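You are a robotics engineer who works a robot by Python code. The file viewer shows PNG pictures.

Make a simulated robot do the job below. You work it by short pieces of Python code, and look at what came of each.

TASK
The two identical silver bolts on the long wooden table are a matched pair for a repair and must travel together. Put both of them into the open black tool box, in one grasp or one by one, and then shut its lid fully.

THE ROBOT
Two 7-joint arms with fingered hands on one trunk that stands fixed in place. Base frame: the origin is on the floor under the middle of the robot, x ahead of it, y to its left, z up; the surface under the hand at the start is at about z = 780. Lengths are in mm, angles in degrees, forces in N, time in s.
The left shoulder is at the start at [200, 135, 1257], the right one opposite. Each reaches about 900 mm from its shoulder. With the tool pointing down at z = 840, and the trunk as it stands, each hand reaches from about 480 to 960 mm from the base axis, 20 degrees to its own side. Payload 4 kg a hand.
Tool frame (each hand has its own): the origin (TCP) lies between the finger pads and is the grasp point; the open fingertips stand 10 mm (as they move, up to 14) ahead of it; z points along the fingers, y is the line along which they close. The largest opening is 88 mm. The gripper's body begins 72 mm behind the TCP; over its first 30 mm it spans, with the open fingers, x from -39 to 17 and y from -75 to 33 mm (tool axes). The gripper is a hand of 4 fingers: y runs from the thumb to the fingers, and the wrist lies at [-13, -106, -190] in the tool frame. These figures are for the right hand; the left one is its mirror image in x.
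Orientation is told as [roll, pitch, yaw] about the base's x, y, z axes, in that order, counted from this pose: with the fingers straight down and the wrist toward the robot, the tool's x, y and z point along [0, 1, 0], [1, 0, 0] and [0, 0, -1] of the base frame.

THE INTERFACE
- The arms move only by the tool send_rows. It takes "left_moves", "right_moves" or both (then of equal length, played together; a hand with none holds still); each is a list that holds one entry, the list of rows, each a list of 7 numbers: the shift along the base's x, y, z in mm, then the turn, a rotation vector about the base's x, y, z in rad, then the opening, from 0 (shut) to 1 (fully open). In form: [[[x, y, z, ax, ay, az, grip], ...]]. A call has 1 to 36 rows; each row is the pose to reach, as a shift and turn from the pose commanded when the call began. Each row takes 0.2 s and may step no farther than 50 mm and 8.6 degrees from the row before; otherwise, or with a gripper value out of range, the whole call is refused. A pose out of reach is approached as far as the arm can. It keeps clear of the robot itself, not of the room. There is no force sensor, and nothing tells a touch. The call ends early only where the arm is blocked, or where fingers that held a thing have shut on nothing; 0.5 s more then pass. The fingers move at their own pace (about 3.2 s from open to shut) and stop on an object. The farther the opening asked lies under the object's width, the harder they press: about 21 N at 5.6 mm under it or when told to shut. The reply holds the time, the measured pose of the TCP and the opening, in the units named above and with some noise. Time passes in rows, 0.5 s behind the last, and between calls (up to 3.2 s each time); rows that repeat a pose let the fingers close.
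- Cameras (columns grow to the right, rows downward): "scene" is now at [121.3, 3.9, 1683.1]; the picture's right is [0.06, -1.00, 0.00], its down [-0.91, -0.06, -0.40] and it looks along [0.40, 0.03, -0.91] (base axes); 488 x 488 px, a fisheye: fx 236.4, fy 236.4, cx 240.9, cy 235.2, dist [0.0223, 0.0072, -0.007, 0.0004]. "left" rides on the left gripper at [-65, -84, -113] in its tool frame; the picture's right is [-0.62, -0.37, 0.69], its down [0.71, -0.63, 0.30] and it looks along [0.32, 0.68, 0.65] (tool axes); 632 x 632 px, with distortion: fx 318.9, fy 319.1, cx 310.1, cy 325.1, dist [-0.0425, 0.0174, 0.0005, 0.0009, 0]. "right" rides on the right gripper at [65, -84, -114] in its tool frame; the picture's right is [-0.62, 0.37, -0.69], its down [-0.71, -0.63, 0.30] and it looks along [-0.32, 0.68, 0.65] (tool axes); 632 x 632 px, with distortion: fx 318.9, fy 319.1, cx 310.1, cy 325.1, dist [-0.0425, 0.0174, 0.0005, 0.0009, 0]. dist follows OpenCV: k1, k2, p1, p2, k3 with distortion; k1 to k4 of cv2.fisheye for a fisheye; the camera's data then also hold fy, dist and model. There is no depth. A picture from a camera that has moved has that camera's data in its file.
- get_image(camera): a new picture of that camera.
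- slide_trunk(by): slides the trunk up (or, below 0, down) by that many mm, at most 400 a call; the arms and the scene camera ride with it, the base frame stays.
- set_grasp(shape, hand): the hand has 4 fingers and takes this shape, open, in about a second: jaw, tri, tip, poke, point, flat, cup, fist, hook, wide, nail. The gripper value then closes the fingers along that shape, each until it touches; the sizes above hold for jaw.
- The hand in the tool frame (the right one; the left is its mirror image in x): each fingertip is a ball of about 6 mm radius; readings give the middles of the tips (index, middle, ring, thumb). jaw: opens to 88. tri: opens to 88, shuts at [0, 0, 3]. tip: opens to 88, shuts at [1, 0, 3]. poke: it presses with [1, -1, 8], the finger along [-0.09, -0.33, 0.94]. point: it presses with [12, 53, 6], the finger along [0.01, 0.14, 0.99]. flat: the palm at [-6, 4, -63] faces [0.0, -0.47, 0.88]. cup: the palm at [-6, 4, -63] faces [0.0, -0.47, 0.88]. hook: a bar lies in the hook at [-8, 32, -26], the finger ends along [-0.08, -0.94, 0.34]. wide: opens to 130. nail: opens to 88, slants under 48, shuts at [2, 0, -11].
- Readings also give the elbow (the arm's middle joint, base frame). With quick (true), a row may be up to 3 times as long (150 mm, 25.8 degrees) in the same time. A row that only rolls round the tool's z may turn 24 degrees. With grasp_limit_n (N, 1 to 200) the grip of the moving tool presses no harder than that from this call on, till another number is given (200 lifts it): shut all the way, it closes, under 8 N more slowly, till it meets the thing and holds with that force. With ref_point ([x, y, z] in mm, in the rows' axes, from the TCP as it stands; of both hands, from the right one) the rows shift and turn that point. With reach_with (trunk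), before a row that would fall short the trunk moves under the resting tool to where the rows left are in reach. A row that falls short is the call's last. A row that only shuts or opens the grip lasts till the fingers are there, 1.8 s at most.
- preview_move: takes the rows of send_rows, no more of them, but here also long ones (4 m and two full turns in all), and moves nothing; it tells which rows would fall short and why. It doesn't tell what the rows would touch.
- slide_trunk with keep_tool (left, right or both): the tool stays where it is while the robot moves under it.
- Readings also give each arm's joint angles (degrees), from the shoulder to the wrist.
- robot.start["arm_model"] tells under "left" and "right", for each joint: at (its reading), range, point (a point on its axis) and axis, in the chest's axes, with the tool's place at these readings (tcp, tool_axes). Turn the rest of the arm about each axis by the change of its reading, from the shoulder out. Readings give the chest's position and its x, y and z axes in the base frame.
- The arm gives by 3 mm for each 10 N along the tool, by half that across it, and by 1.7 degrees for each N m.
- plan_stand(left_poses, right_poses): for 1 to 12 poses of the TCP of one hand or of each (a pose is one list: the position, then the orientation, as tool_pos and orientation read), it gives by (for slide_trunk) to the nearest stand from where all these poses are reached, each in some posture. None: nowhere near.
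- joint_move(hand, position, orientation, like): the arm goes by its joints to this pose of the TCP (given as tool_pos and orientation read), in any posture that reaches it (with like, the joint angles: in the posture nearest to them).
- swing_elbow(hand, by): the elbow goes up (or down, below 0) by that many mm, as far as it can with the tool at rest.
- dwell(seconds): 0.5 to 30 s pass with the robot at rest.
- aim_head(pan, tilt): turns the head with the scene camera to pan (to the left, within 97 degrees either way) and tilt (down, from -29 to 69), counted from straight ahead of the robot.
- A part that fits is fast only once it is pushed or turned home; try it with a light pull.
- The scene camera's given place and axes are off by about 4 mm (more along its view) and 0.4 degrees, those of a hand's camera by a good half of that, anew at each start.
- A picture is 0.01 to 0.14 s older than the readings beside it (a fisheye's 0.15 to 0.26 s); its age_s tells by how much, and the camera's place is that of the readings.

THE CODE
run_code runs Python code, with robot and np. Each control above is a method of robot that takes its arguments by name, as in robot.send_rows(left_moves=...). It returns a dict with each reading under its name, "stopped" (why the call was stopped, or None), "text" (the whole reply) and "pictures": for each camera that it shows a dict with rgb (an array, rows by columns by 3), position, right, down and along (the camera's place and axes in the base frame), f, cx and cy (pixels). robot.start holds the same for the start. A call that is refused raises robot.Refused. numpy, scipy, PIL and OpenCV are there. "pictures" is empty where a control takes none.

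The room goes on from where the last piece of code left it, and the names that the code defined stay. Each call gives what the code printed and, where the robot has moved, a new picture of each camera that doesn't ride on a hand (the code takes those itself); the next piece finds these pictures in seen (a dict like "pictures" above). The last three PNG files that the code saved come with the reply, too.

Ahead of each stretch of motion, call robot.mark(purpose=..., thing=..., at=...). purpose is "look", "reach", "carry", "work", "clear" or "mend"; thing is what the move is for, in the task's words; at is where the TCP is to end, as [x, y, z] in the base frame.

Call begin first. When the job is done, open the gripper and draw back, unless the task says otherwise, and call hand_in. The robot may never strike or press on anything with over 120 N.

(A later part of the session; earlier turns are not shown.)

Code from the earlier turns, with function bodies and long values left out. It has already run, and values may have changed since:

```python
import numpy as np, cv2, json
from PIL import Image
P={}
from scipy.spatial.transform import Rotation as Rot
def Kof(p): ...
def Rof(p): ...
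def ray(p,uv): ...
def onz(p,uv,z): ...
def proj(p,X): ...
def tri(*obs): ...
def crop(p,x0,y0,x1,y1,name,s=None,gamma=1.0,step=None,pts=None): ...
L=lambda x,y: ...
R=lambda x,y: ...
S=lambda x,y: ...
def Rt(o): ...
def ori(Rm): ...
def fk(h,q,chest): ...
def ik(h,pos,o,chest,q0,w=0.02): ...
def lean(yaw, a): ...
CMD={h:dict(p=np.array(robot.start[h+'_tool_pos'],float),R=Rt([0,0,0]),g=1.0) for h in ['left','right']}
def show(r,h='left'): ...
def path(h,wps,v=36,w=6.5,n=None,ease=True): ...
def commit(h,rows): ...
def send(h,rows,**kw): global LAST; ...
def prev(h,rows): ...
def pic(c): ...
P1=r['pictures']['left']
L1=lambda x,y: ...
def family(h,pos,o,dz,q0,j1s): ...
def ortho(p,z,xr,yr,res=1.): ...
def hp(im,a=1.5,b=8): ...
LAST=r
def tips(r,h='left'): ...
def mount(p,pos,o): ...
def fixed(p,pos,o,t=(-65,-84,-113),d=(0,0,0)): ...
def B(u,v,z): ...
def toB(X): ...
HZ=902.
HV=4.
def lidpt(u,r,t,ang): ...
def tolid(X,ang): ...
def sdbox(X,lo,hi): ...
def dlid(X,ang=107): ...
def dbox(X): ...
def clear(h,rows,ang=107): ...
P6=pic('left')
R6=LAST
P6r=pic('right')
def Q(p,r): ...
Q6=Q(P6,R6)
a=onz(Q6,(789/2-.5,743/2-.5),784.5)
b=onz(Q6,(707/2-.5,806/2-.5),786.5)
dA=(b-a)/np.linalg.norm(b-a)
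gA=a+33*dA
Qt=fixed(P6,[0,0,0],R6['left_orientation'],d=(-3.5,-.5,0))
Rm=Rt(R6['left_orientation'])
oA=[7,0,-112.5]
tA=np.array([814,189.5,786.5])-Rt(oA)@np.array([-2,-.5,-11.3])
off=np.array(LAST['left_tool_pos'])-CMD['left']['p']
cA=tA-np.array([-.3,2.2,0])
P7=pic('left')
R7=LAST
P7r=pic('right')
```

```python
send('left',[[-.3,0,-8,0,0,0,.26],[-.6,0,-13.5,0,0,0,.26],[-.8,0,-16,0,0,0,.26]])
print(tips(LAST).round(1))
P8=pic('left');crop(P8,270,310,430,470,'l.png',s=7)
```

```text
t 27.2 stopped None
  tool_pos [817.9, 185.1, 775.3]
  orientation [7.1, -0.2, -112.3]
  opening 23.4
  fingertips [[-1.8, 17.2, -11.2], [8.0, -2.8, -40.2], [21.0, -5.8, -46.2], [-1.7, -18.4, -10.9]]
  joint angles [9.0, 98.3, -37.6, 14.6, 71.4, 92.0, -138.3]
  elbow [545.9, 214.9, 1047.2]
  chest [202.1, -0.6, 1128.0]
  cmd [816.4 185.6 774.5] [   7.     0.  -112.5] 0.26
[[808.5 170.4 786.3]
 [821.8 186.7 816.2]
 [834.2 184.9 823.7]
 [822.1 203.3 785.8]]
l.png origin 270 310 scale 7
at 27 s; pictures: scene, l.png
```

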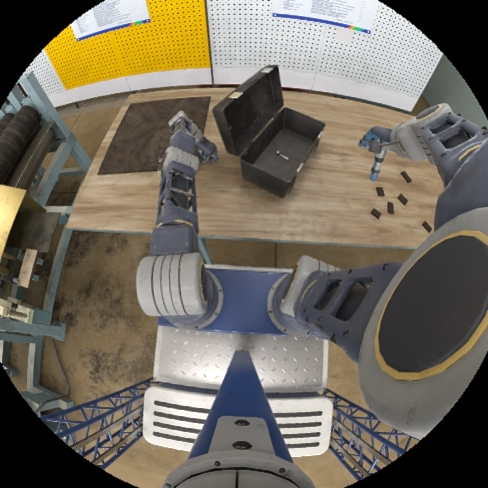

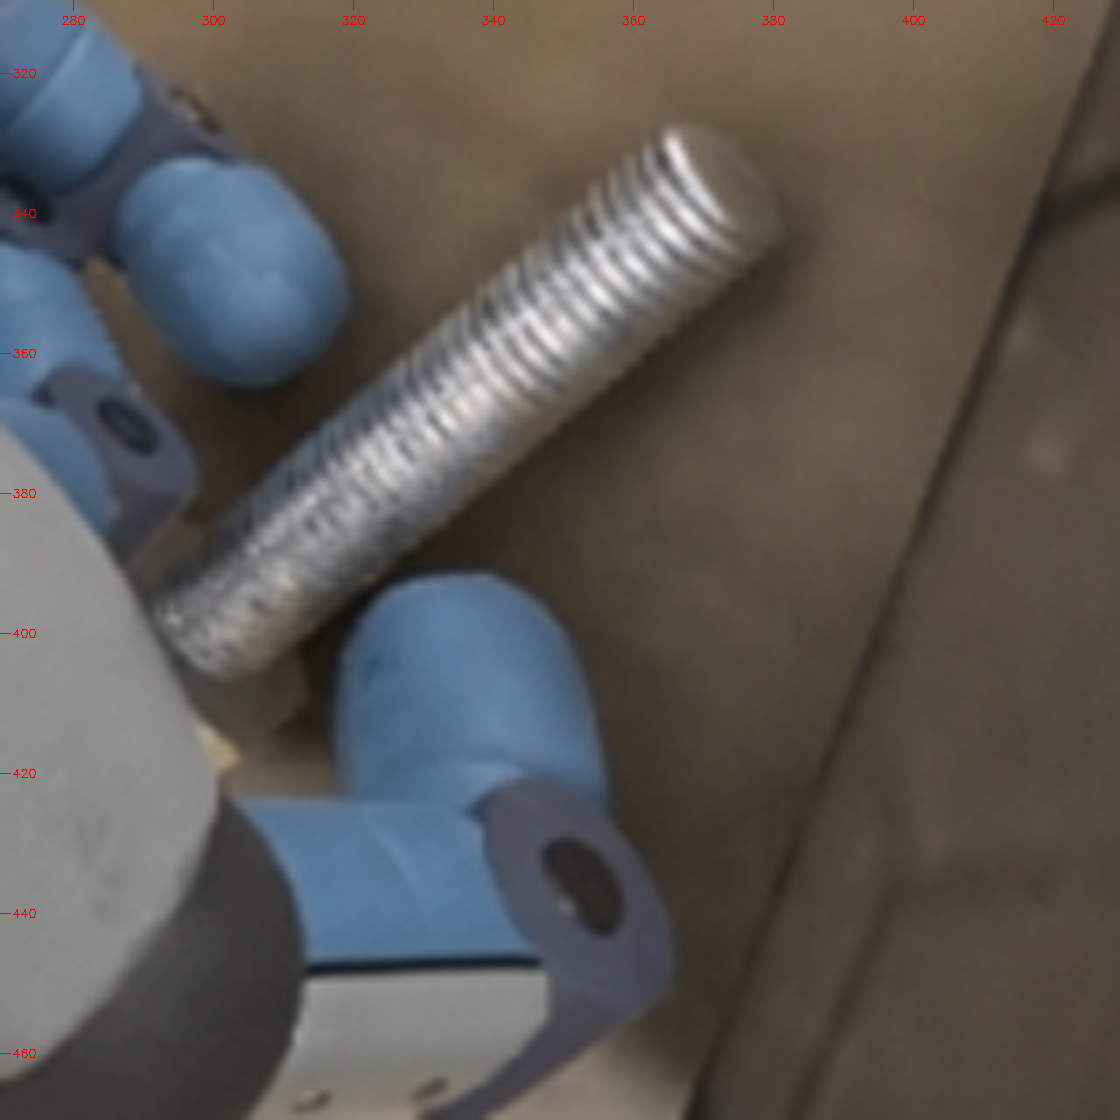

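```python
send('left',[[0,0,0,0,0,0,0]],grasp_limit_n=5)
dropA=B(145,-90,780)
if LAST['left_opening']>3:
    robot.mark(purpose='carry',thing='second silver bolt',at=dropA.round().tolist())
    send('left',[[0,0,8*i,0,0,0,0] for i in range(1,5)])
crop(pic('left'),270,310,430,470,'l0.png',s=5)
wpsA=[(B(0,172,850),[7,0,-110],None),(B(-70,160,900),[6,0,-99],None),(B(-110,60,935),[4,0,-76],None),(B(-55,-60,950),[2,0,-52],None),(B(100,-88,942),[0,0,-30],None),(B(145,-90,860),[0,0,-28],None),(B(145,-90,800),None,None),(dropA,None,None)]
rows=path('left',wpsA,v=28,w=5.5)
print(len(rows));clear('left',rows);prev('left',rows)
```

```text
t 28.7 stopped None
  tool_pos [817.7, 185.2, 774.9]
  orientation [7.0, -0.1, -112.4]
  opening 7.3
  fingertips [[-2.6, 7.6, -10.7], [6.1, -2.8, -43.7], [21.1, -6.1, -49.5], [-1.8, -10.1, -11.9]]
  joint angles [9.0, 98.3, -37.6, 14.8, 71.3, 92.0, -138.4]
  elbow [544.7, 211.4, 1047.3]
  chest [202.1, -0.5, 1128.0]
  cmd [816.4 185.6 774.5] [   7.     0.  -112.5] 0.0
t 29.9 stopped None
  tool_pos [817.4, 185.7, 807.0]
  orientation [7.1, 0.0, -112.4]
  opening 5.9
  fingertips [[-2.6, 7.6, -10.7], [6.4, -3.0, -47.6], [22.0, -5.4, -53.8], [-1.8, -10.1, -11.9]]
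  joint angles [4.8, 90.1, -37.2, 29.5, 70.4, 91.4, -144.4]
  elbow [558.9, 188.1, 1100.4]
  chest [202.1, -0.5, 1128.0]
  cmd [816.4 185.6 806.5] [   7.     0.  -112.5] 0.0
l0.png origin 270 310 scale 5
28
[ 21.1 170.1 818.1] lid 68.0 box 122.0 arm 45.0 [   4.   88.  -37.   35.   70.   91. -146.] 0.0
[  9.1 171.8 838.3] lid 64.0 box 123.0 arm 44.0 [   2.   83.  -38.   44.   70.   91. -150.] 0.0
[ -8.  171.8 858.1] lid 58.0 box 124.0 arm 52.0 [   0.   77.  -39.   54.   70.   90. -154.] 0.0
[-30.7 170.2 875.7] lid 56.0 box 126.0 arm 67.0 [  -1.   72.  -40.   64.   70.   88. -156.] 0.0
[-54.8 165.8 890.9] lid 55.0 box 130.0 arm 85.0 [  -3.   68.  -41.   73.   70.   87. -158.] 0.0
[-74.6 157.1 902.8] lid 56.0 box 131.0 arm 101.0 [  -4.   64.  -42.   82.   71.   85. -159.] 0.0
[-91.3 138.3 912.9] lid 54.0 box 126.0 arm 112.0 [  -7.   60.  -43.   91.   73.   82. -160.] 0.0
[-104.5  112.2  921.8] lid 56.0 box 117.0 arm 121.0 [ -11.   55.  -45.  100.   75.   79. -159.] 0.0
[-111.6   84.3  929.2] lid 60.0 box 108.0 arm 124.0 [ -15.   52.  -45.  108.   78.   75. -158.] 0.0
[-110.2   60.7  934.8] lid 58.0 box 99.0 arm 124.0 [ -18.   49.  -46.  114.   82.   71. -155.] 0.0
[-101.6   38.7  939.3] lid 48.0 box 89.0 arm 120.0 [ -22.   46.  -46.  117.   86.   68. -151.] 0.0
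[-90.2  12.4 943.5] lid 40.0 box 81.0 arm 113.0 [ -27.   44.  -46.  120.   90.   63. -147.] 0.0
[-77.4 -15.1 947. ] lid 45.0 box 74.0 arm 106.0 [ -32.   42.  -45.  123.   94.   59. -143.] 0.0
[-64.8 -40.9 949.3] lid 58.0 box 68.0 arm 106.0 [ -36.   40.  -45.  125.   99.   54. -138.] 0.0
[-53.9 -61.9 950. ] lid 72.0 box 62.0 arm 110.0 [ -40.   39.  -44.  126.  104.   49. -135.] 0.0
[-35.9 -75.8 949.7] lid 81.0 box 54.0 arm 108.0 [ -43.   40.  -43.  125.  107.   45. -130.] 0.0
[ -8.  -83.5 949. ] lid 82.0 box 51.0 arm 100.0 [ -44.   41.  -42.  121.  108.   41. -123.] 0.0
[ 24.8 -86.8 947.7] lid 75.0 box 50.0 arm 89.0 [ -45.   43.  -40.  115.  108.   37. -114.] 0.0
[ 57.9 -87.5 946. ] lid 74.0 box 56.0 arm 81.0 [ -44.   46.  -39.  109.  105.   33. -105.] 0.0
[ 86.2 -87.5 943.8] lid 76.0 box 67.0 arm 79.0 [-44.  49. -38. 103. 102.  31. -97.] 0.0
[106.  -88.4 939.7] lid 77.0 box 77.0 arm 80.0 [-43.  51. -38.  98.  99.  30. -91.] 0.0
[123.9 -89.4 920.8] lid 73.0 box 79.0 arm 77.0 [-43.  55. -37.  94.  99.  29. -89.] 0.0
[138.4 -89.9 891.6] lid 65.0 box 58.0 arm 70.0 [-41.  60. -36.  90. 102.  28. -89.] 0.0
[145. -90. 862.] lid 57.0 box 45.0 arm 61.0 [-41.  64. -35.  87. 106.  28. -91.] 0.0
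[145.  -90.  835.2] lid 49.0 box 39.0 arm 54.0 [-40.  67. -35.  86. 110.  28. -95.] 0.0
[145.  -90.  807.4] lid 41.0 box 21.0 arm 45.0 [-40.  71. -34.  84. 115.  28. -98.] 0.0
[145.  -90.  788.2] lid 36.0 box 17.0 arm 40.0 [-40.  73. -34.  83. 118.  29. -99.] 0.0
[145. -90. 780.] lid 34.0 box 16.0 arm 37.0 [ -40.   74.  -34.   82.  119.   29. -100.] 0.0
every row is in reach
left fingertips at the last pose, as now bent (base frame): [[806.0, -103.0, 791.0], [802.0, -90.0, 828.0], [806.0, -77.0, 834.0], [790.0, -94.0, 792.0]]
at 30 s; pictures: scene, l0.png
```

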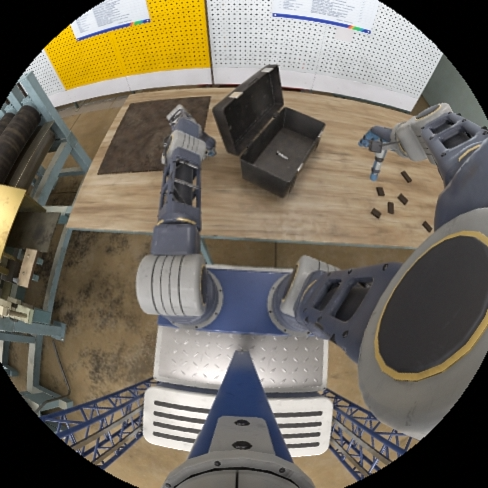

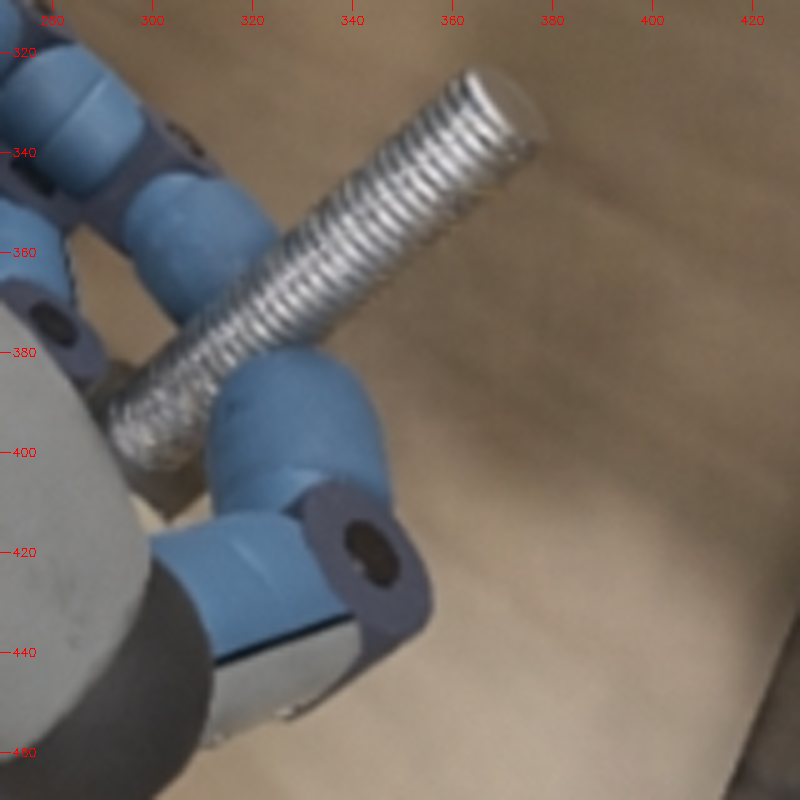

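```python
dropA=B(150,-86,781)
robot.mark(purpose='carry',thing='second silver bolt',at=dropA.round().tolist())
wpsA=[(B(0,172,850),[7,0,-110],None),(B(-70,160,900),[6,0,-99],None),(B(-110,60,935),[5,0,-76],None),(B(-55,-58,950),[4,0,-52],None),(B(104,-85,942),[3,0,-30],None),(B(150,-86,860),[3,0,-28],None),(B(150,-86,800),None,None),(dropA,None,None)]
rows=path('left',wpsA,v=28,w=5.5)
rows=np.vstack([rows[:-1],rows[-1]+[0,0,2,0,0,0,0],rows[-1]])
send('left',rows)
P9=pic('left'); Image.fromarray((255*(P9['rgb']/255.)**.7).astype(np.uint8)).resize((948,948),Image.BICUBIC).save('l.png')
```

```text
t 36.2 stopped None
  tool_pos [806.9, -97.6, 781.2]
  orientation [2.9, 0.2, -28.4]
  opening 4.8
  fingertips [[-2.7, 6.6, -11.5], [6.4, -3.0, -47.6], [20.9, -4.5, -55.1], [-1.4, -10.8, -10.6]]
  joint angles [-38.5, 73.4, -31.2, 81.0, 118.5, 23.9, -103.5]
  elbow [487.7, -72.8, 1200.1]
  chest [202.1, -0.6, 1128.7]
  cmd [806.3 -97.2 781. ] [  3.   0. -28.] 0.0
at 36 s; pictures: scene, l.png
```

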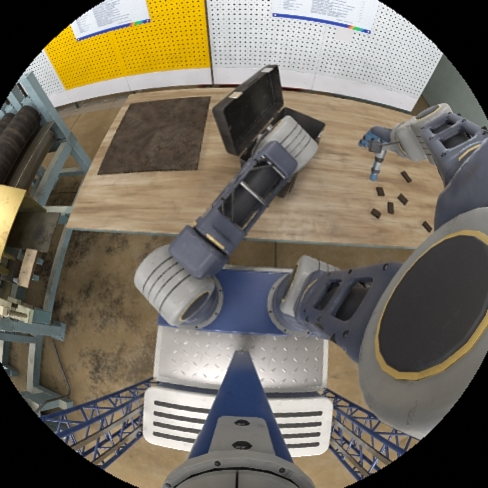

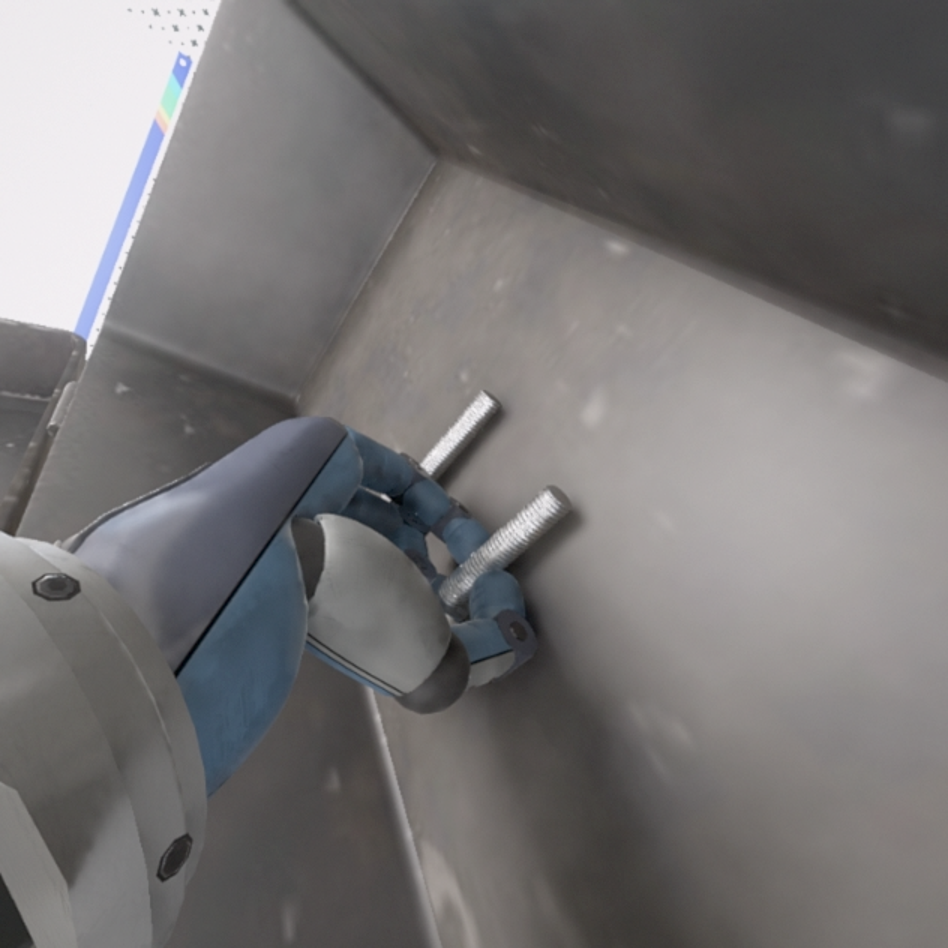

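```python
robot.mark(purpose='clear',thing='second silver bolt',at=B(-170,110,1010).round().tolist())
send('left',[[0,0,0,0,0,0,.26]])
def camat(pos,o,h='left'):
    p=dict(P[h]);Rm=Rt(o);p['position']=np.array(pos)+Rm@np.array([-65 if h=='left' else 65,-84,-113.])
    M=Rof(P[h])@Rt([0,0,0])@Rm.T;p['right'],p['down'],p['along']=M;return p
key=[lidpt(35,204,25,a) for a in [107,70,35,0]]+[B(0,0,902),B(0,-203,902),B(35,-260,920)]
for pos,o in [(B(-170,110,1010),[0,-10,-60]),(B(-170,110,1010),[0,-15,-70]),(B(-170,80,1000),[0,-15,-60]),(B(-170,80,1000),[0,0,-60])]:
    print(pos.round(),o,proj(camat(pos,o),key).round().tolist())
def wire(p,ang,name,s=2,gamma=.7,roi=None):
    im=(255*(p['rgb']/255.)**gamma).astype(np.uint8);im=cv2.resize(im,None,fx=s,fy=s,interpolation=cv2.INTER_CUBIC).copy()
    def seg(a,b,c):
        X=np.linspace(a,b,30);cc=(X-p['position'])@Rof(p).T;X=X[cc[:,2]>.5*np.linalg.norm(cc,axis=1)]
        if len(X)>1: cv2.polylines(im,[((proj(p,X)+.5)*s).astype(np.int32)],False,c,1,cv2.LINE_AA)
    c=[(G['u0'],G['v0']),(G['u1'],G['v0']),(G['u1'],G['v1']),(G['u0'],G['v1'])]
    for i in range(4): seg(B(*c[i],G['zr']),B(*c[i-1],G['zr']),(0,255,0))
    c=[(G['u0'],G['r0']),(G['u1'],G['r0']),(G['u1'],G['r1']),(G['u0'],G['r1'])]
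    for i in range(4):
        for t in [0,G['t']]: seg(lidpt(*c[i],t,ang),lidpt(*c[i-1],t,ang),(255,60,60))
        seg(lidpt(*c[i],0,ang),lidpt(*c[i],G['t'],ang),(255,60,60))
    seg(B(0,HV,HZ),B(395,HV,HZ),(0,200,255))
    if roi: im=im[roi[1]*s:roi[3]*s,roi[0]*s:roi[2]*s]
    Image.fromarray(im).save(name)
G=dict(u0=0,u1=396,v0=0,v1=-201,zr=900,r0=4,r1=205,t=50)
Q1=fixed(P1,[573.6,44.9,861.3],[.2,.1,-13.1],d=(-3.5,-.5,0))
wire(Q1,107,'a.png');wire(Q6,107,'b.png',s=3,roi=(0,60,330,390));wire(P['right'],107,'c.png',s=4,roi=(20,10,320,340))
```

```text
t 37.3 stopped None
  tool_pos [806.9, -97.7, 781.4]
  orientation [2.9, 0.2, -28.4]
  opening 23.4
  fingertips [[-1.8, 17.5, -11.5], [6.9, -3.5, -41.3], [20.8, -6.3, -47.1], [-2.5, -18.8, -11.2]]
  joint angles [-38.5, 73.4, -31.2, 81.0, 118.5, 23.9, -103.4]
  elbow [488.3, -71.1, 1199.8]
  chest [202.1, -0.6, 1128.7]
  cmd [806.3 -97.2 781. ] [  3.   0. -28.] 0.26
[ 615.  226. 1010.] [0, -10, -60] [[141.0, 275.0], [193.0, 148.0], [290.0, 108.0], [372.0, 142.0], [345.0, 286.0], [405.0, 144.0], [392.0, 110.0]]
[ 615.  226. 1010.] [0, -15, -70] [[140.0, 314.0], [192.0, 199.0], [278.0, 166.0], [354.0, 193.0], [339.0, 321.0], [384.0, 193.0], [369.0, 167.0]]
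[ 601.  199. 1000.] [0, -15, -60] [[133.0, 303.0], [190.0, 180.0], [290.0, 140.0], [375.0, 171.0], [341.0, 316.0], [408.0, 173.0], [396.0, 139.0]]
[ 601.  199. 1000.] [0, 0, -60] [[71.0, 295.0], [117.0, 139.0], [231.0, 86.0], [325.0, 122.0], [303.0, 286.0], [360.0, 126.0], [344.0, 85.0]]
at 37 s; pictures: scene, a.png, b.png, c.png
```

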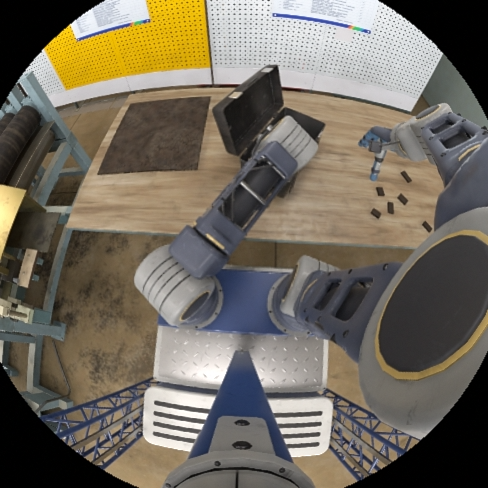

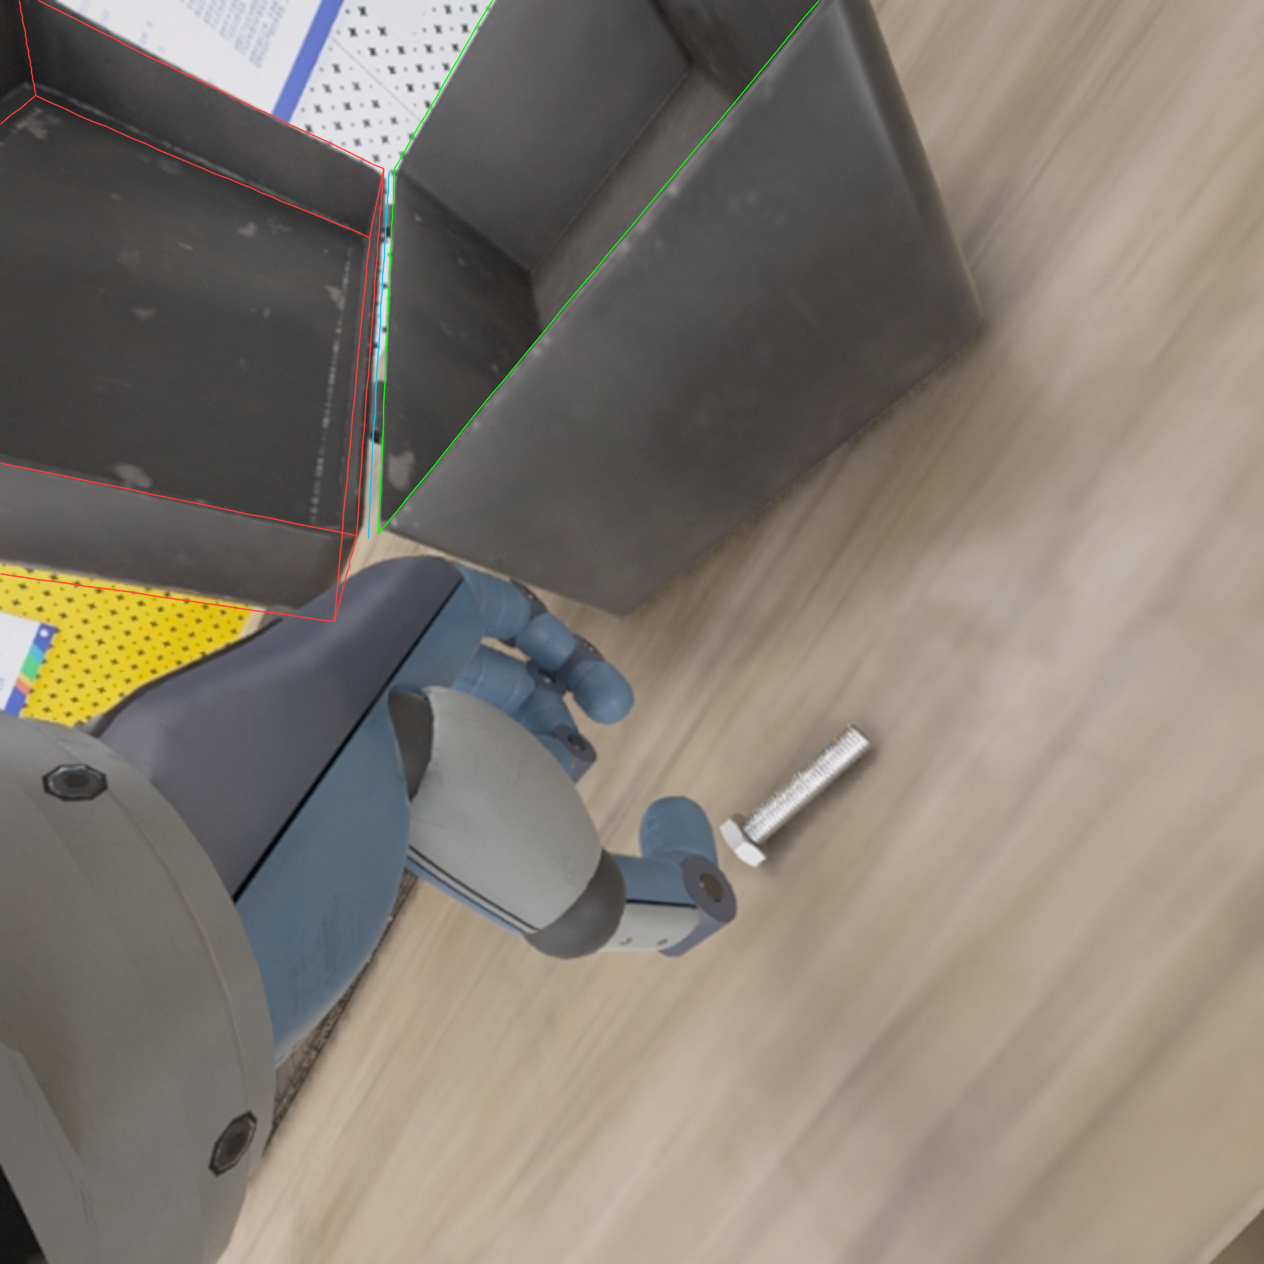

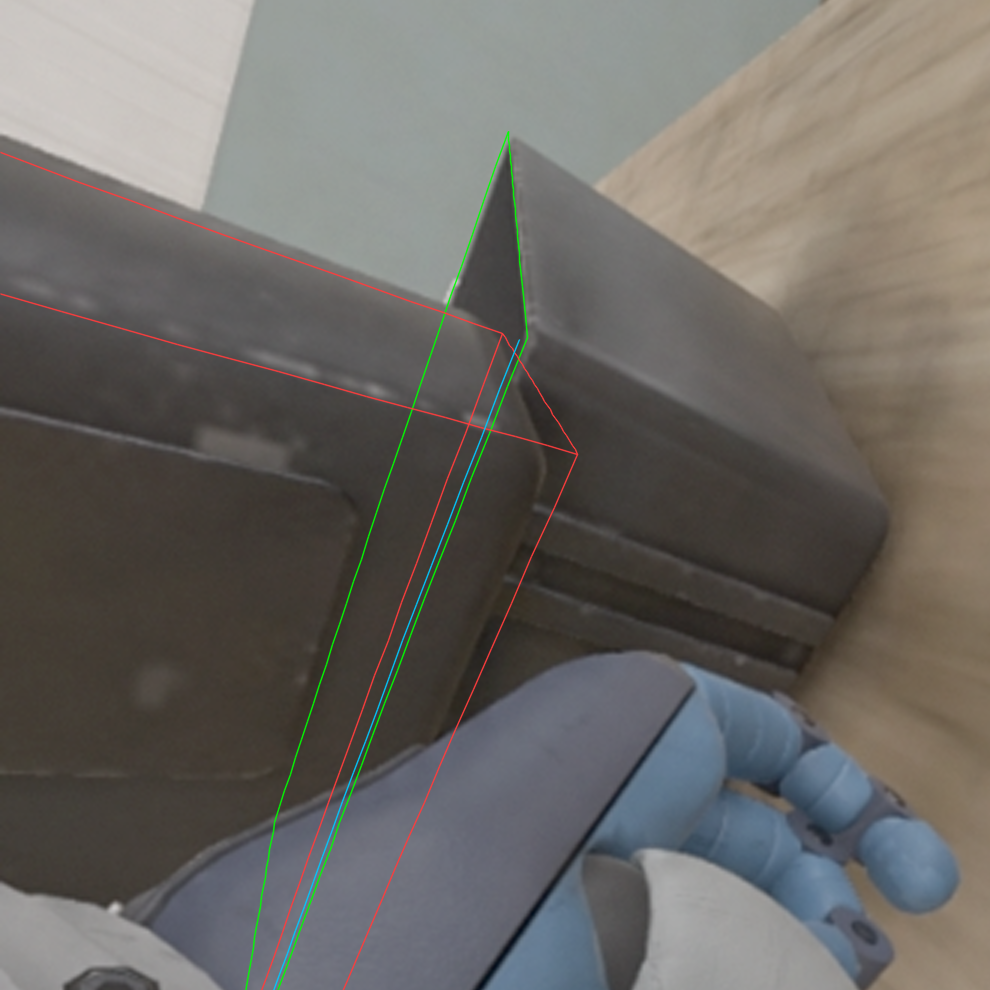

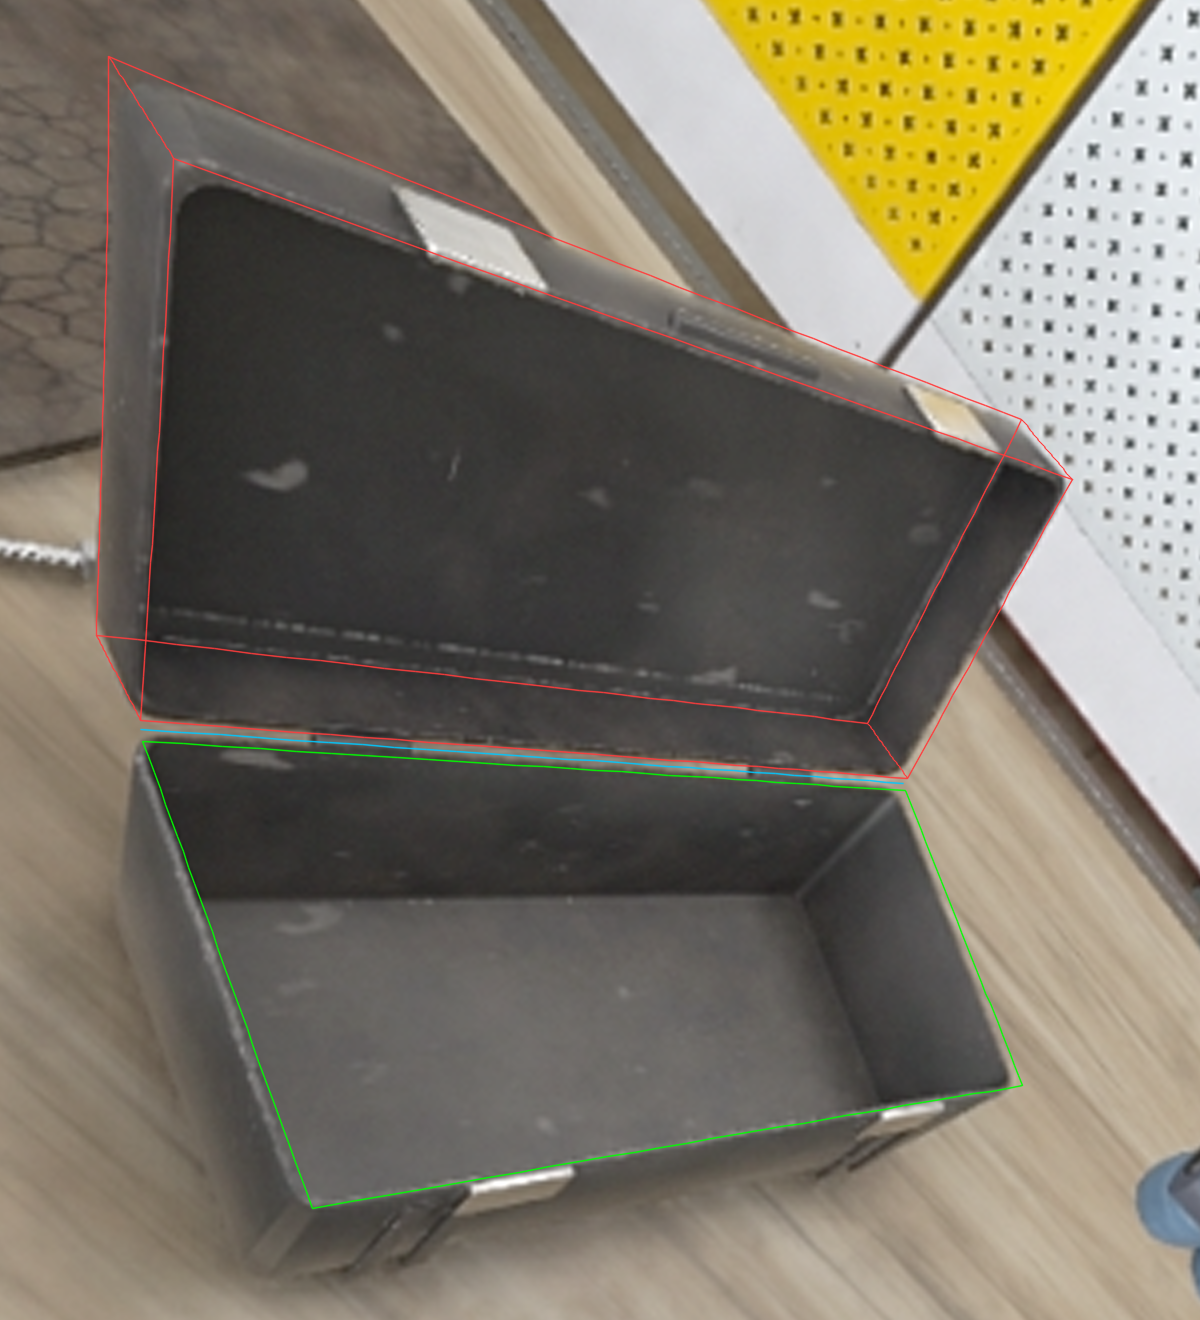

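```python
YAW=62.1
def lpose(a,r,t,phi,u=38,yaw=YAW): return lidpt(u,r,t,a),[0,a+phi-90,yaw]
ch=np.array(LAST['chest position'])
for u in [38,135]:
    q=np.array(LAST['right_joint angles']);print('u',u)
    p0,o0=lpose(107,235,25,-12,u)
    for s in np.linspace(.2,1,5):
        p=np.array(LAST['right_tool_pos'])*(1-s)+s*p0;q,e=ik('right',p,np.array(o0)*s,ch,q);print('  app',q.round(),round(e,1),fk('right',q,ch)[2][[3,5]].round().tolist())
    poses=[]
    for a in [107,90,70,50,30,15,5]:
        p,o=lpose(a,188,25,np.interp(a,[5,107],[15,-10]),u);poses.append([*p,*o])
        q,e=ik('right',p,o,ch,q);print('  ',a,p.round(),q.round(),round(e,1),fk('right',q,ch)[2][[3,5]].round().tolist())
    p,o=lpose(0,200,30,42,u);q,e=ik('right',p,o,ch,q);print('  press',q.round(),round(e,1))
    print(robot.plan_stand(right_poses=np.array(poses+[[*p0,*o0]]).tolist())['text'])
```

```text
u 38
  app [ 12. -13.  -5. 130.  29.  34. -50.] 0.0 [[157.0, -130.0, 1489.0], [446.0, -216.0, 1375.0]]
  app [  6.  -2.   1. 122.  32.  32. -52.] 0.0 [[227.0, -137.0, 1490.0], [521.0, -161.0, 1361.0]]
  app [ -0.  11.   6. 109.  30.  34. -53.] 0.0 [[306.0, -132.0, 1476.0], [599.0, -101.0, 1347.0]]
  app [ -6.  25.   8.  91.  26.  40. -54.] 0.0 [[386.0, -111.0, 1440.0], [680.0, -37.0, 1332.0]]
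  app [-12.  42.   8.  64.  21.  52. -55.] 0.0 [[463.0, -73.0, 1371.0], [762.0, 32.0, 1318.0]]
   107 [ 786.  104. 1074.] [-12.  43.   8.  70.  21.  47. -57.] 0.0 [[468.0, -76.0, 1367.0], [759.0, 26.0, 1276.0]]
   90 [ 761.   57. 1090.] [  7.  35.  23.  89.  36.  36. -79.] 0.0 [[437.0, -149.0, 1404.0], [714.0, -59.0, 1268.0]]
   70 [ 7.300e+02 -1.000e+00  1.087e+03] [  33.   36.   42.  105.   60.   32. -114.] 0.0 [[410.0, -244.0, 1404.0], [663.0, -155.0, 1227.0]]
   50 [ 702.  -55. 1062.] [  51.   46.   50.  114.   74.   38. -143.] 0.0 [[396.0, -333.0, 1362.0], [621.0, -235.0, 1153.0]]
   30 [ 679.  -98. 1018.] [  60.   62.   49.  116.   73.   49. -158.] 0.0 [[389.0, -406.0, 1279.0], [590.0, -293.0, 1054.0]]
   15 [ 668. -120.  975.] [  62.   75.   45.  111.   67.   59. -164.] 0.0 [[388.0, -437.0, 1200.0], [577.0, -318.0, 969.0]]
   5 [ 663. -129.  943.] [  63.   83.   43.  105.   63.   66. -166.] 0.0 [[390.0, -444.0, 1144.0], [574.0, -324.0, 909.0]]
  press [  61.   69.   40.  112.   65.   52. -162.] 0.0
by: None
u 135
  app [ 12. -10.  -6. 127.  30.  34. -52.] 0.0 [[177.0, -134.0, 1491.0], [463.0, -226.0, 1375.0]]
  app [  7.   4.  -0. 116.  33.  34. -55.] 0.0 [[261.0, -143.0, 1486.0], [555.0, -179.0, 1361.0]]
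  app [  2.  18.   3.  99.  30.  38. -56.] 0.0 [[350.0, -138.0, 1459.0], [651.0, -128.0, 1347.0]]
  app [ -4.  35.   5.  74.  26.  49. -56.] 0.0 [[438.0, -117.0, 1403.0], [749.0, -73.0, 1332.0]]
  app [-10.  68.   3.  13.  22.  78. -52.] 0.9 [[542.0, -71.0, 1232.0], [847.0, -14.0, 1317.0]]
   107 [ 872.   59. 1074.] [ -9.  61.   3.  35.  23.  66. -58.] 0.0 [[529.0, -79.0, 1272.0], [845.0, -19.0, 1276.0]]
   90 [ 847.   11. 1090.] [  4.  47.  13.  64.  34.  50. -77.] 0.0 [[491.0, -147.0, 1346.0], [800.0, -105.0, 1268.0]]
   70 [ 816.  -47. 1087.] [  24.   44.   28.   83.   52.   45. -104.] 0.0 [[460.0, -231.0, 1364.0], [749.0, -200.0, 1227.0]]
   50 [ 788. -101. 1062.] [  40.   51.   37.   92.   65.   49. -128.] 0.0 [[442.0, -310.0, 1335.0], [706.0, -281.0, 1153.0]]
   30 [ 765. -143. 1018.] [  50.   63.   40.   93.   68.   59. -144.] 0.0 [[435.0, -376.0, 1265.0], [676.0, -339.0, 1054.0]]
   15 [ 753. -165.  975.] [  53.   76.   40.   89.   66.   68. -150.] 0.0 [[435.0, -405.0, 1192.0], [663.0, -363.0, 969.0]]
   5 [ 749. -174.  943.] [  53.   84.   40.   83.   65.   75. -152.] 0.0 [[437.0, -410.0, 1138.0], [659.0, -370.0, 909.0]]
  press [  51.   71.   34.   89.   63.   62. -147.] 0.0
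by: None
at 37 s; pictures: scene
```

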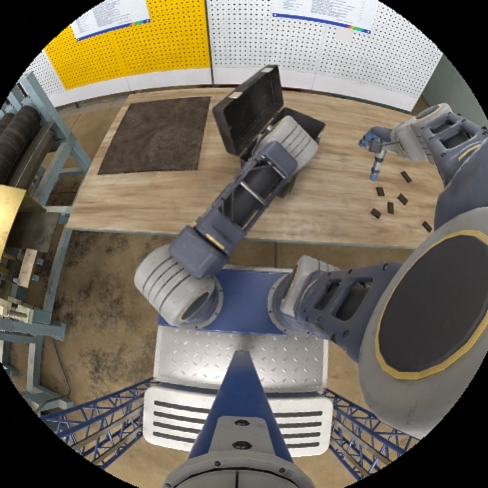

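```python
park=B(-170,90,1005)
robot.mark(purpose='clear',thing='second silver bolt',at=park.round().tolist())
rows=path('left',[(B(148,-86,850),None,None),(B(90,-82,940),[2,0,-30],None),(B(-70,-45,975),[1,-4,-42],None),(park,[0,-10,-57],None)],v=38)
clear('left',rows);prev('left',rows)
send('left',rows)
RP=LAST;PP=pic('left');QP=Q(PP,RP);print(mount(PP,LAST['left_tool_pos'],LAST['left_orientation'])[0])
wire(QP,107,'a.png')
P10r=pic('right');crop(P10r,0,0,340,340,'r.png',s=3,gamma=.7)
def rel(h,poses):
    c=CMD[h];return np.array([np.r_[np.array(p)-c['p'],Rot.from_matrix(Rt(o)@c['R'].T).as_rotvec(),g] for p,o,g in poses])
ps=[(*lpose(107,240,25,-12),1)]+[(*lpose(a,188,25,np.interp(a,[5,107],[15,-10])),1) for a in [107,95,80,65,50,35,20,5]]+[(*lpose(0,200,30,42),1)]
prev('right',rel('right',ps))
```

```text
[149.9 -86.  798. ] lid 42.0 box 16.0 arm 49.0 [ -39.   71.  -31.   82.  116.   23. -102.] 0.0
[149.  -86.  828.9] lid 51.0 box 30.0 arm 58.0 [-39.  67. -31.  85. 111.  23. -98.] 0.0
[145.9 -85.9 863.1] lid 56.0 box 45.0 arm 67.0 [-39.  62. -31.  87. 105.  23. -94.] 0.0
[129.7 -85.2 899. ] lid 66.0 box 63.0 arm 75.0 [-40.  57. -33.  92. 101.  24. -93.] 0.0
[105.1 -83.5 929. ] lid 73.0 box 70.0 arm 80.0 [-41.  51. -34.  98. 101.  26. -96.] 0.0
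[ 79.1 -80.9 944.8] lid 74.0 box 63.0 arm 80.0 [ -42.   47.  -35.  104.  103.   27. -101.] 0.0
[ 44.7 -78.  954.2] lid 73.0 box 60.0 arm 86.0 [ -43.   43.  -37.  112.  108.   31. -110.] 0.0
[  5.1 -73.3 961.3] lid 75.0 box 63.0 arm 101.0 [ -43.   39.  -40.  120.  112.   36. -120.] 0.0
[-33.3 -64.6 967.2] lid 70.0 box 71.0 arm 121.0 [ -42.   36.  -42.  127.  113.   41. -129.] 0.0
[-64.1 -50.  973.3] lid 65.0 box 88.0 arm 139.0 [ -39.   34.  -44.  131.  110.   46. -135.] 0.0
[-85.7 -28.9 980. ] lid 62.0 box 106.0 arm 151.0 [ -35.   33.  -46.  132.  105.   51. -138.] 0.0
[-107.3   -4.2  986.6] lid 67.0 box 125.0 arm 169.0 [ -30.   33.  -47.  132.  100.   57. -141.] 0.0
[-129.    23.9  993. ] lid 82.0 box 146.0 arm 191.0 [ -23.   34.  -48.  130.   93.   63. -144.] 0.0
[-150.    55.3  999.1] lid 103.0 box 170.0 arm 215.0 [ -17.   35.  -49.  127.   87.   70. -146.] 0.0
[-164.2   79.3 1003.3] lid 117.0 box 190.0 arm 231.0 [ -12.   37.  -50.  124.   83.   75. -148.] 0.0
[-170.   90. 1005.] lid 123.0 box 199.0 arm 239.0 [  -9.   38.  -50.  122.   82.   77. -148.] 0.0
every row is in reach
left fingertips at the last pose, as now bent (base frame): [[614.0, 195.0, 1019.0], [607.0, 221.0, 1045.0], [617.0, 232.0, 1051.0], [594.0, 225.0, 1013.0]]
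t 41.1 stopped None
  tool_pos [606.0, 207.5, 1004.6]
  orientation [-0.2, -10.0, -57.1]
  opening 23.4
  fingertips [[-1.8, 17.5, -11.5], [7.0, -3.3, -39.8], [20.8, -6.3, -47.1], [-2.5, -18.8, -11.2]]
  joint angles [-9.4, 37.4, -49.1, 122.3, 81.6, 76.8, -147.9]
  elbow [439.7, 124.6, 1399.0]
  chest [200.4, 0.2, 1127.7]
  cmd [ 605.9  208.1 1005. ] [  0. -10. -57.] 0.26
[ -66.3  -83.4 -113.5]
r.png origin 0 0 scale 3
every row is in reach
right fingertips at the last pose, as now bent (base frame): [[666.0, -109.0, 841.0], [679.0, -114.0, 841.0], [690.0, -123.0, 843.0], [639.0, -170.0, 768.0]]
at 41 s; pictures: scene, a.png, r.png
```

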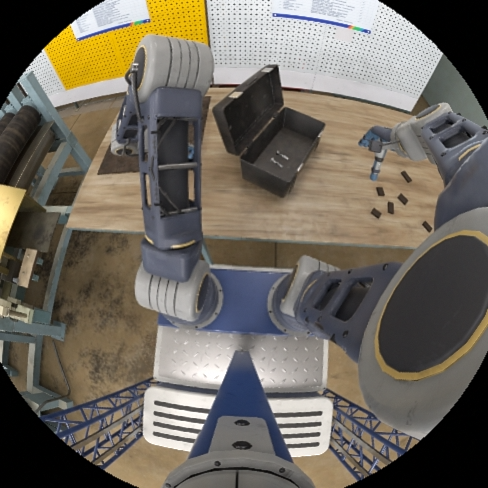

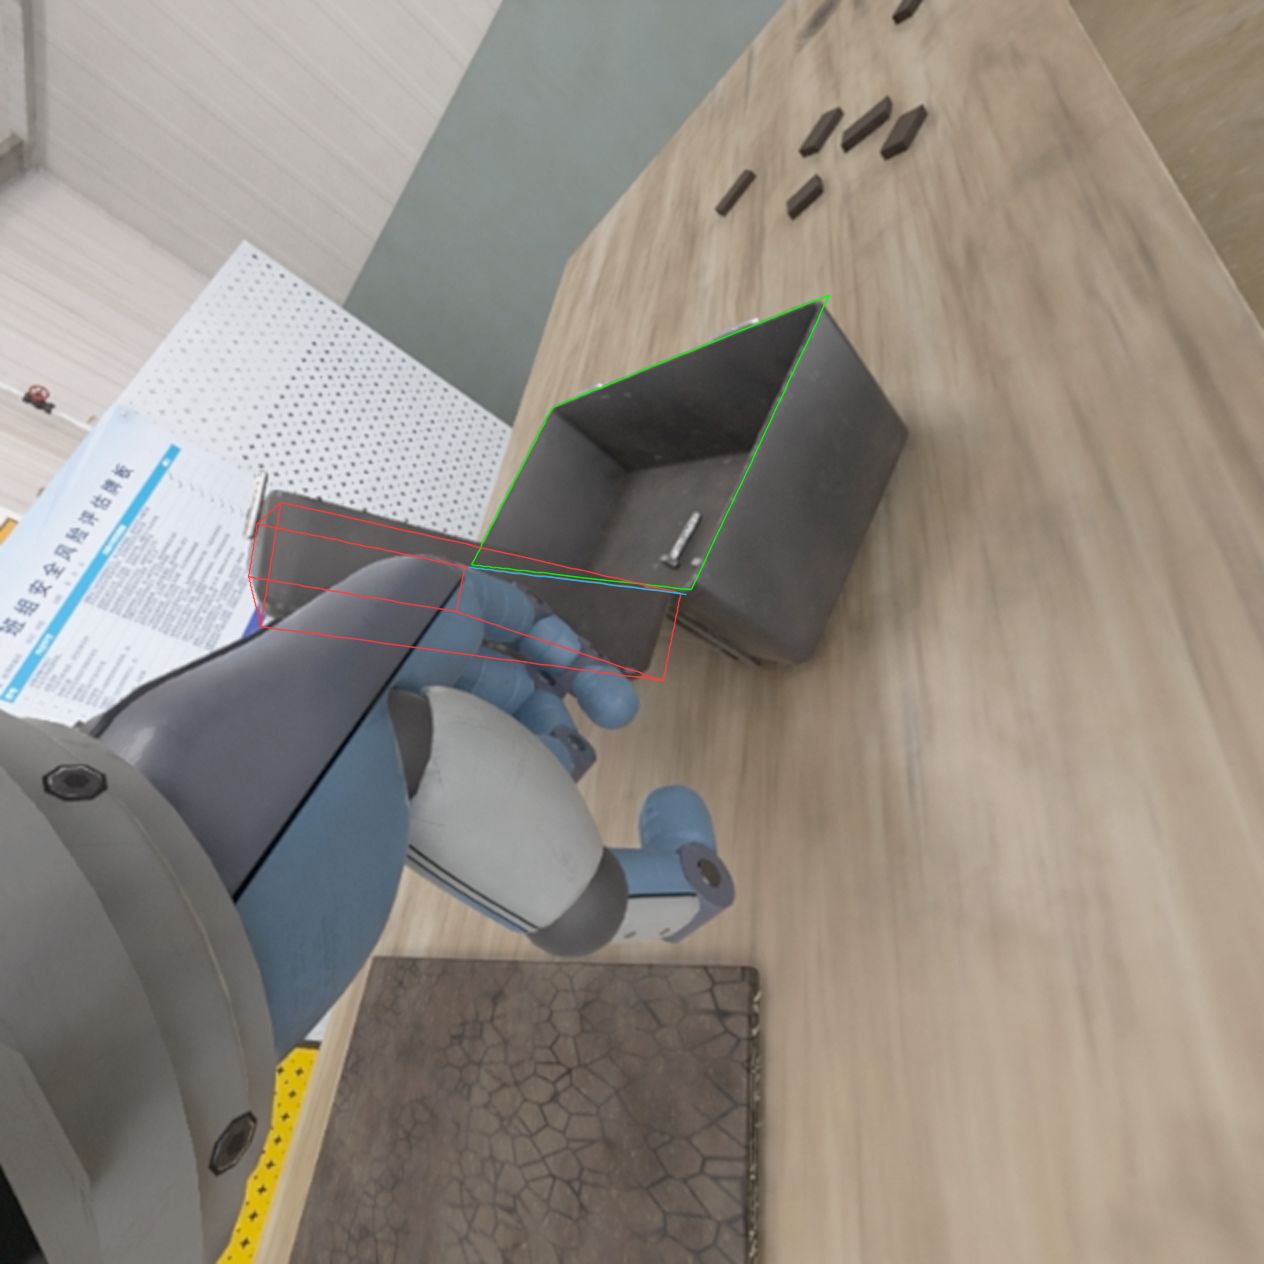

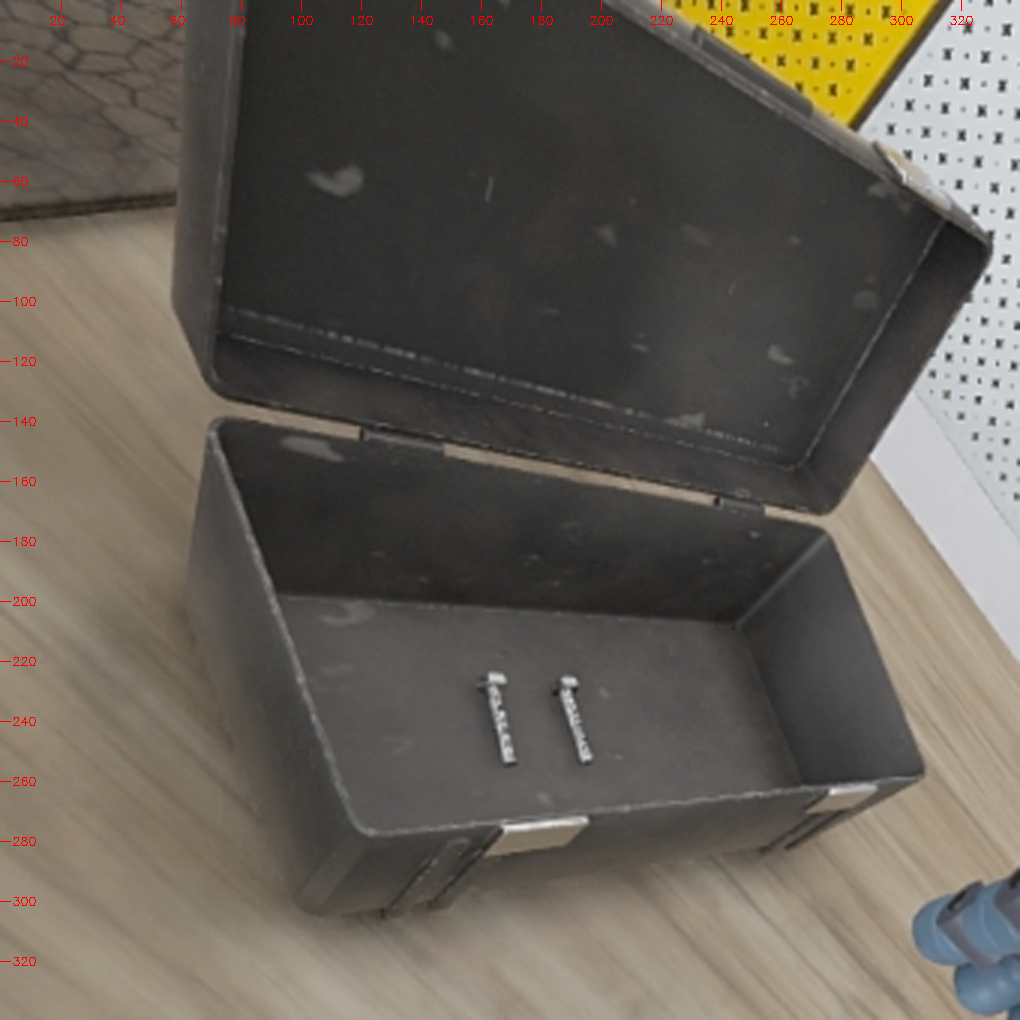

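```python
print(LAST['right_tool_pos'],LAST['right_orientation'])
prev('right',[[0,0,0,0,0,0,1]])
CMD['right']['p']=np.array([481.,-257,1199.8])
G.update(r0=7,r1=208,t=51);A0=105
wire(QP,A0,'a.png',s=4,roi=(100,130,440,360))
Q0=fixed(P['left'],[571.5,246.2,1294.1],[-.1,.1,-.1],d=(-3.5,-.5,0))
wire(Q0,A0,'b.png',s=4,roi=(360,0,632,310))
wire(P['right'],A0,'c.png',s=3,roi=(20,10,320,340))
ps=[(*lpose(A0,240,25,-12),1)]+[(*lpose(a,190,25,np.interp(a,[5,A0],[15,-10])),1) for a in [A0,95,80,65,50,35,20,5]]+[(*lpose(0,200,30,42),1)]
prev('right',rel('right',ps))
```

```text
[480.7, -256.2, 1200.0] [0.0, 0.1, 0.0]
every row is in reach
right fingertips at the last pose, as now bent (base frame): [[528.0, -252.0, 1199.0], [529.0, -266.0, 1198.0], [529.0, -280.0, 1201.0], [429.0, -257.0, 1200.0]]
every row is in reach
right fingertips at the last pose, as now bent (base frame): [[666.0, -109.0, 968.0], [679.0, -114.0, 968.0], [690.0, -123.0, 970.0], [639.0, -170.0, 895.0]]
at 41 s; pictures: scene, a.png, b.png, c.png
```

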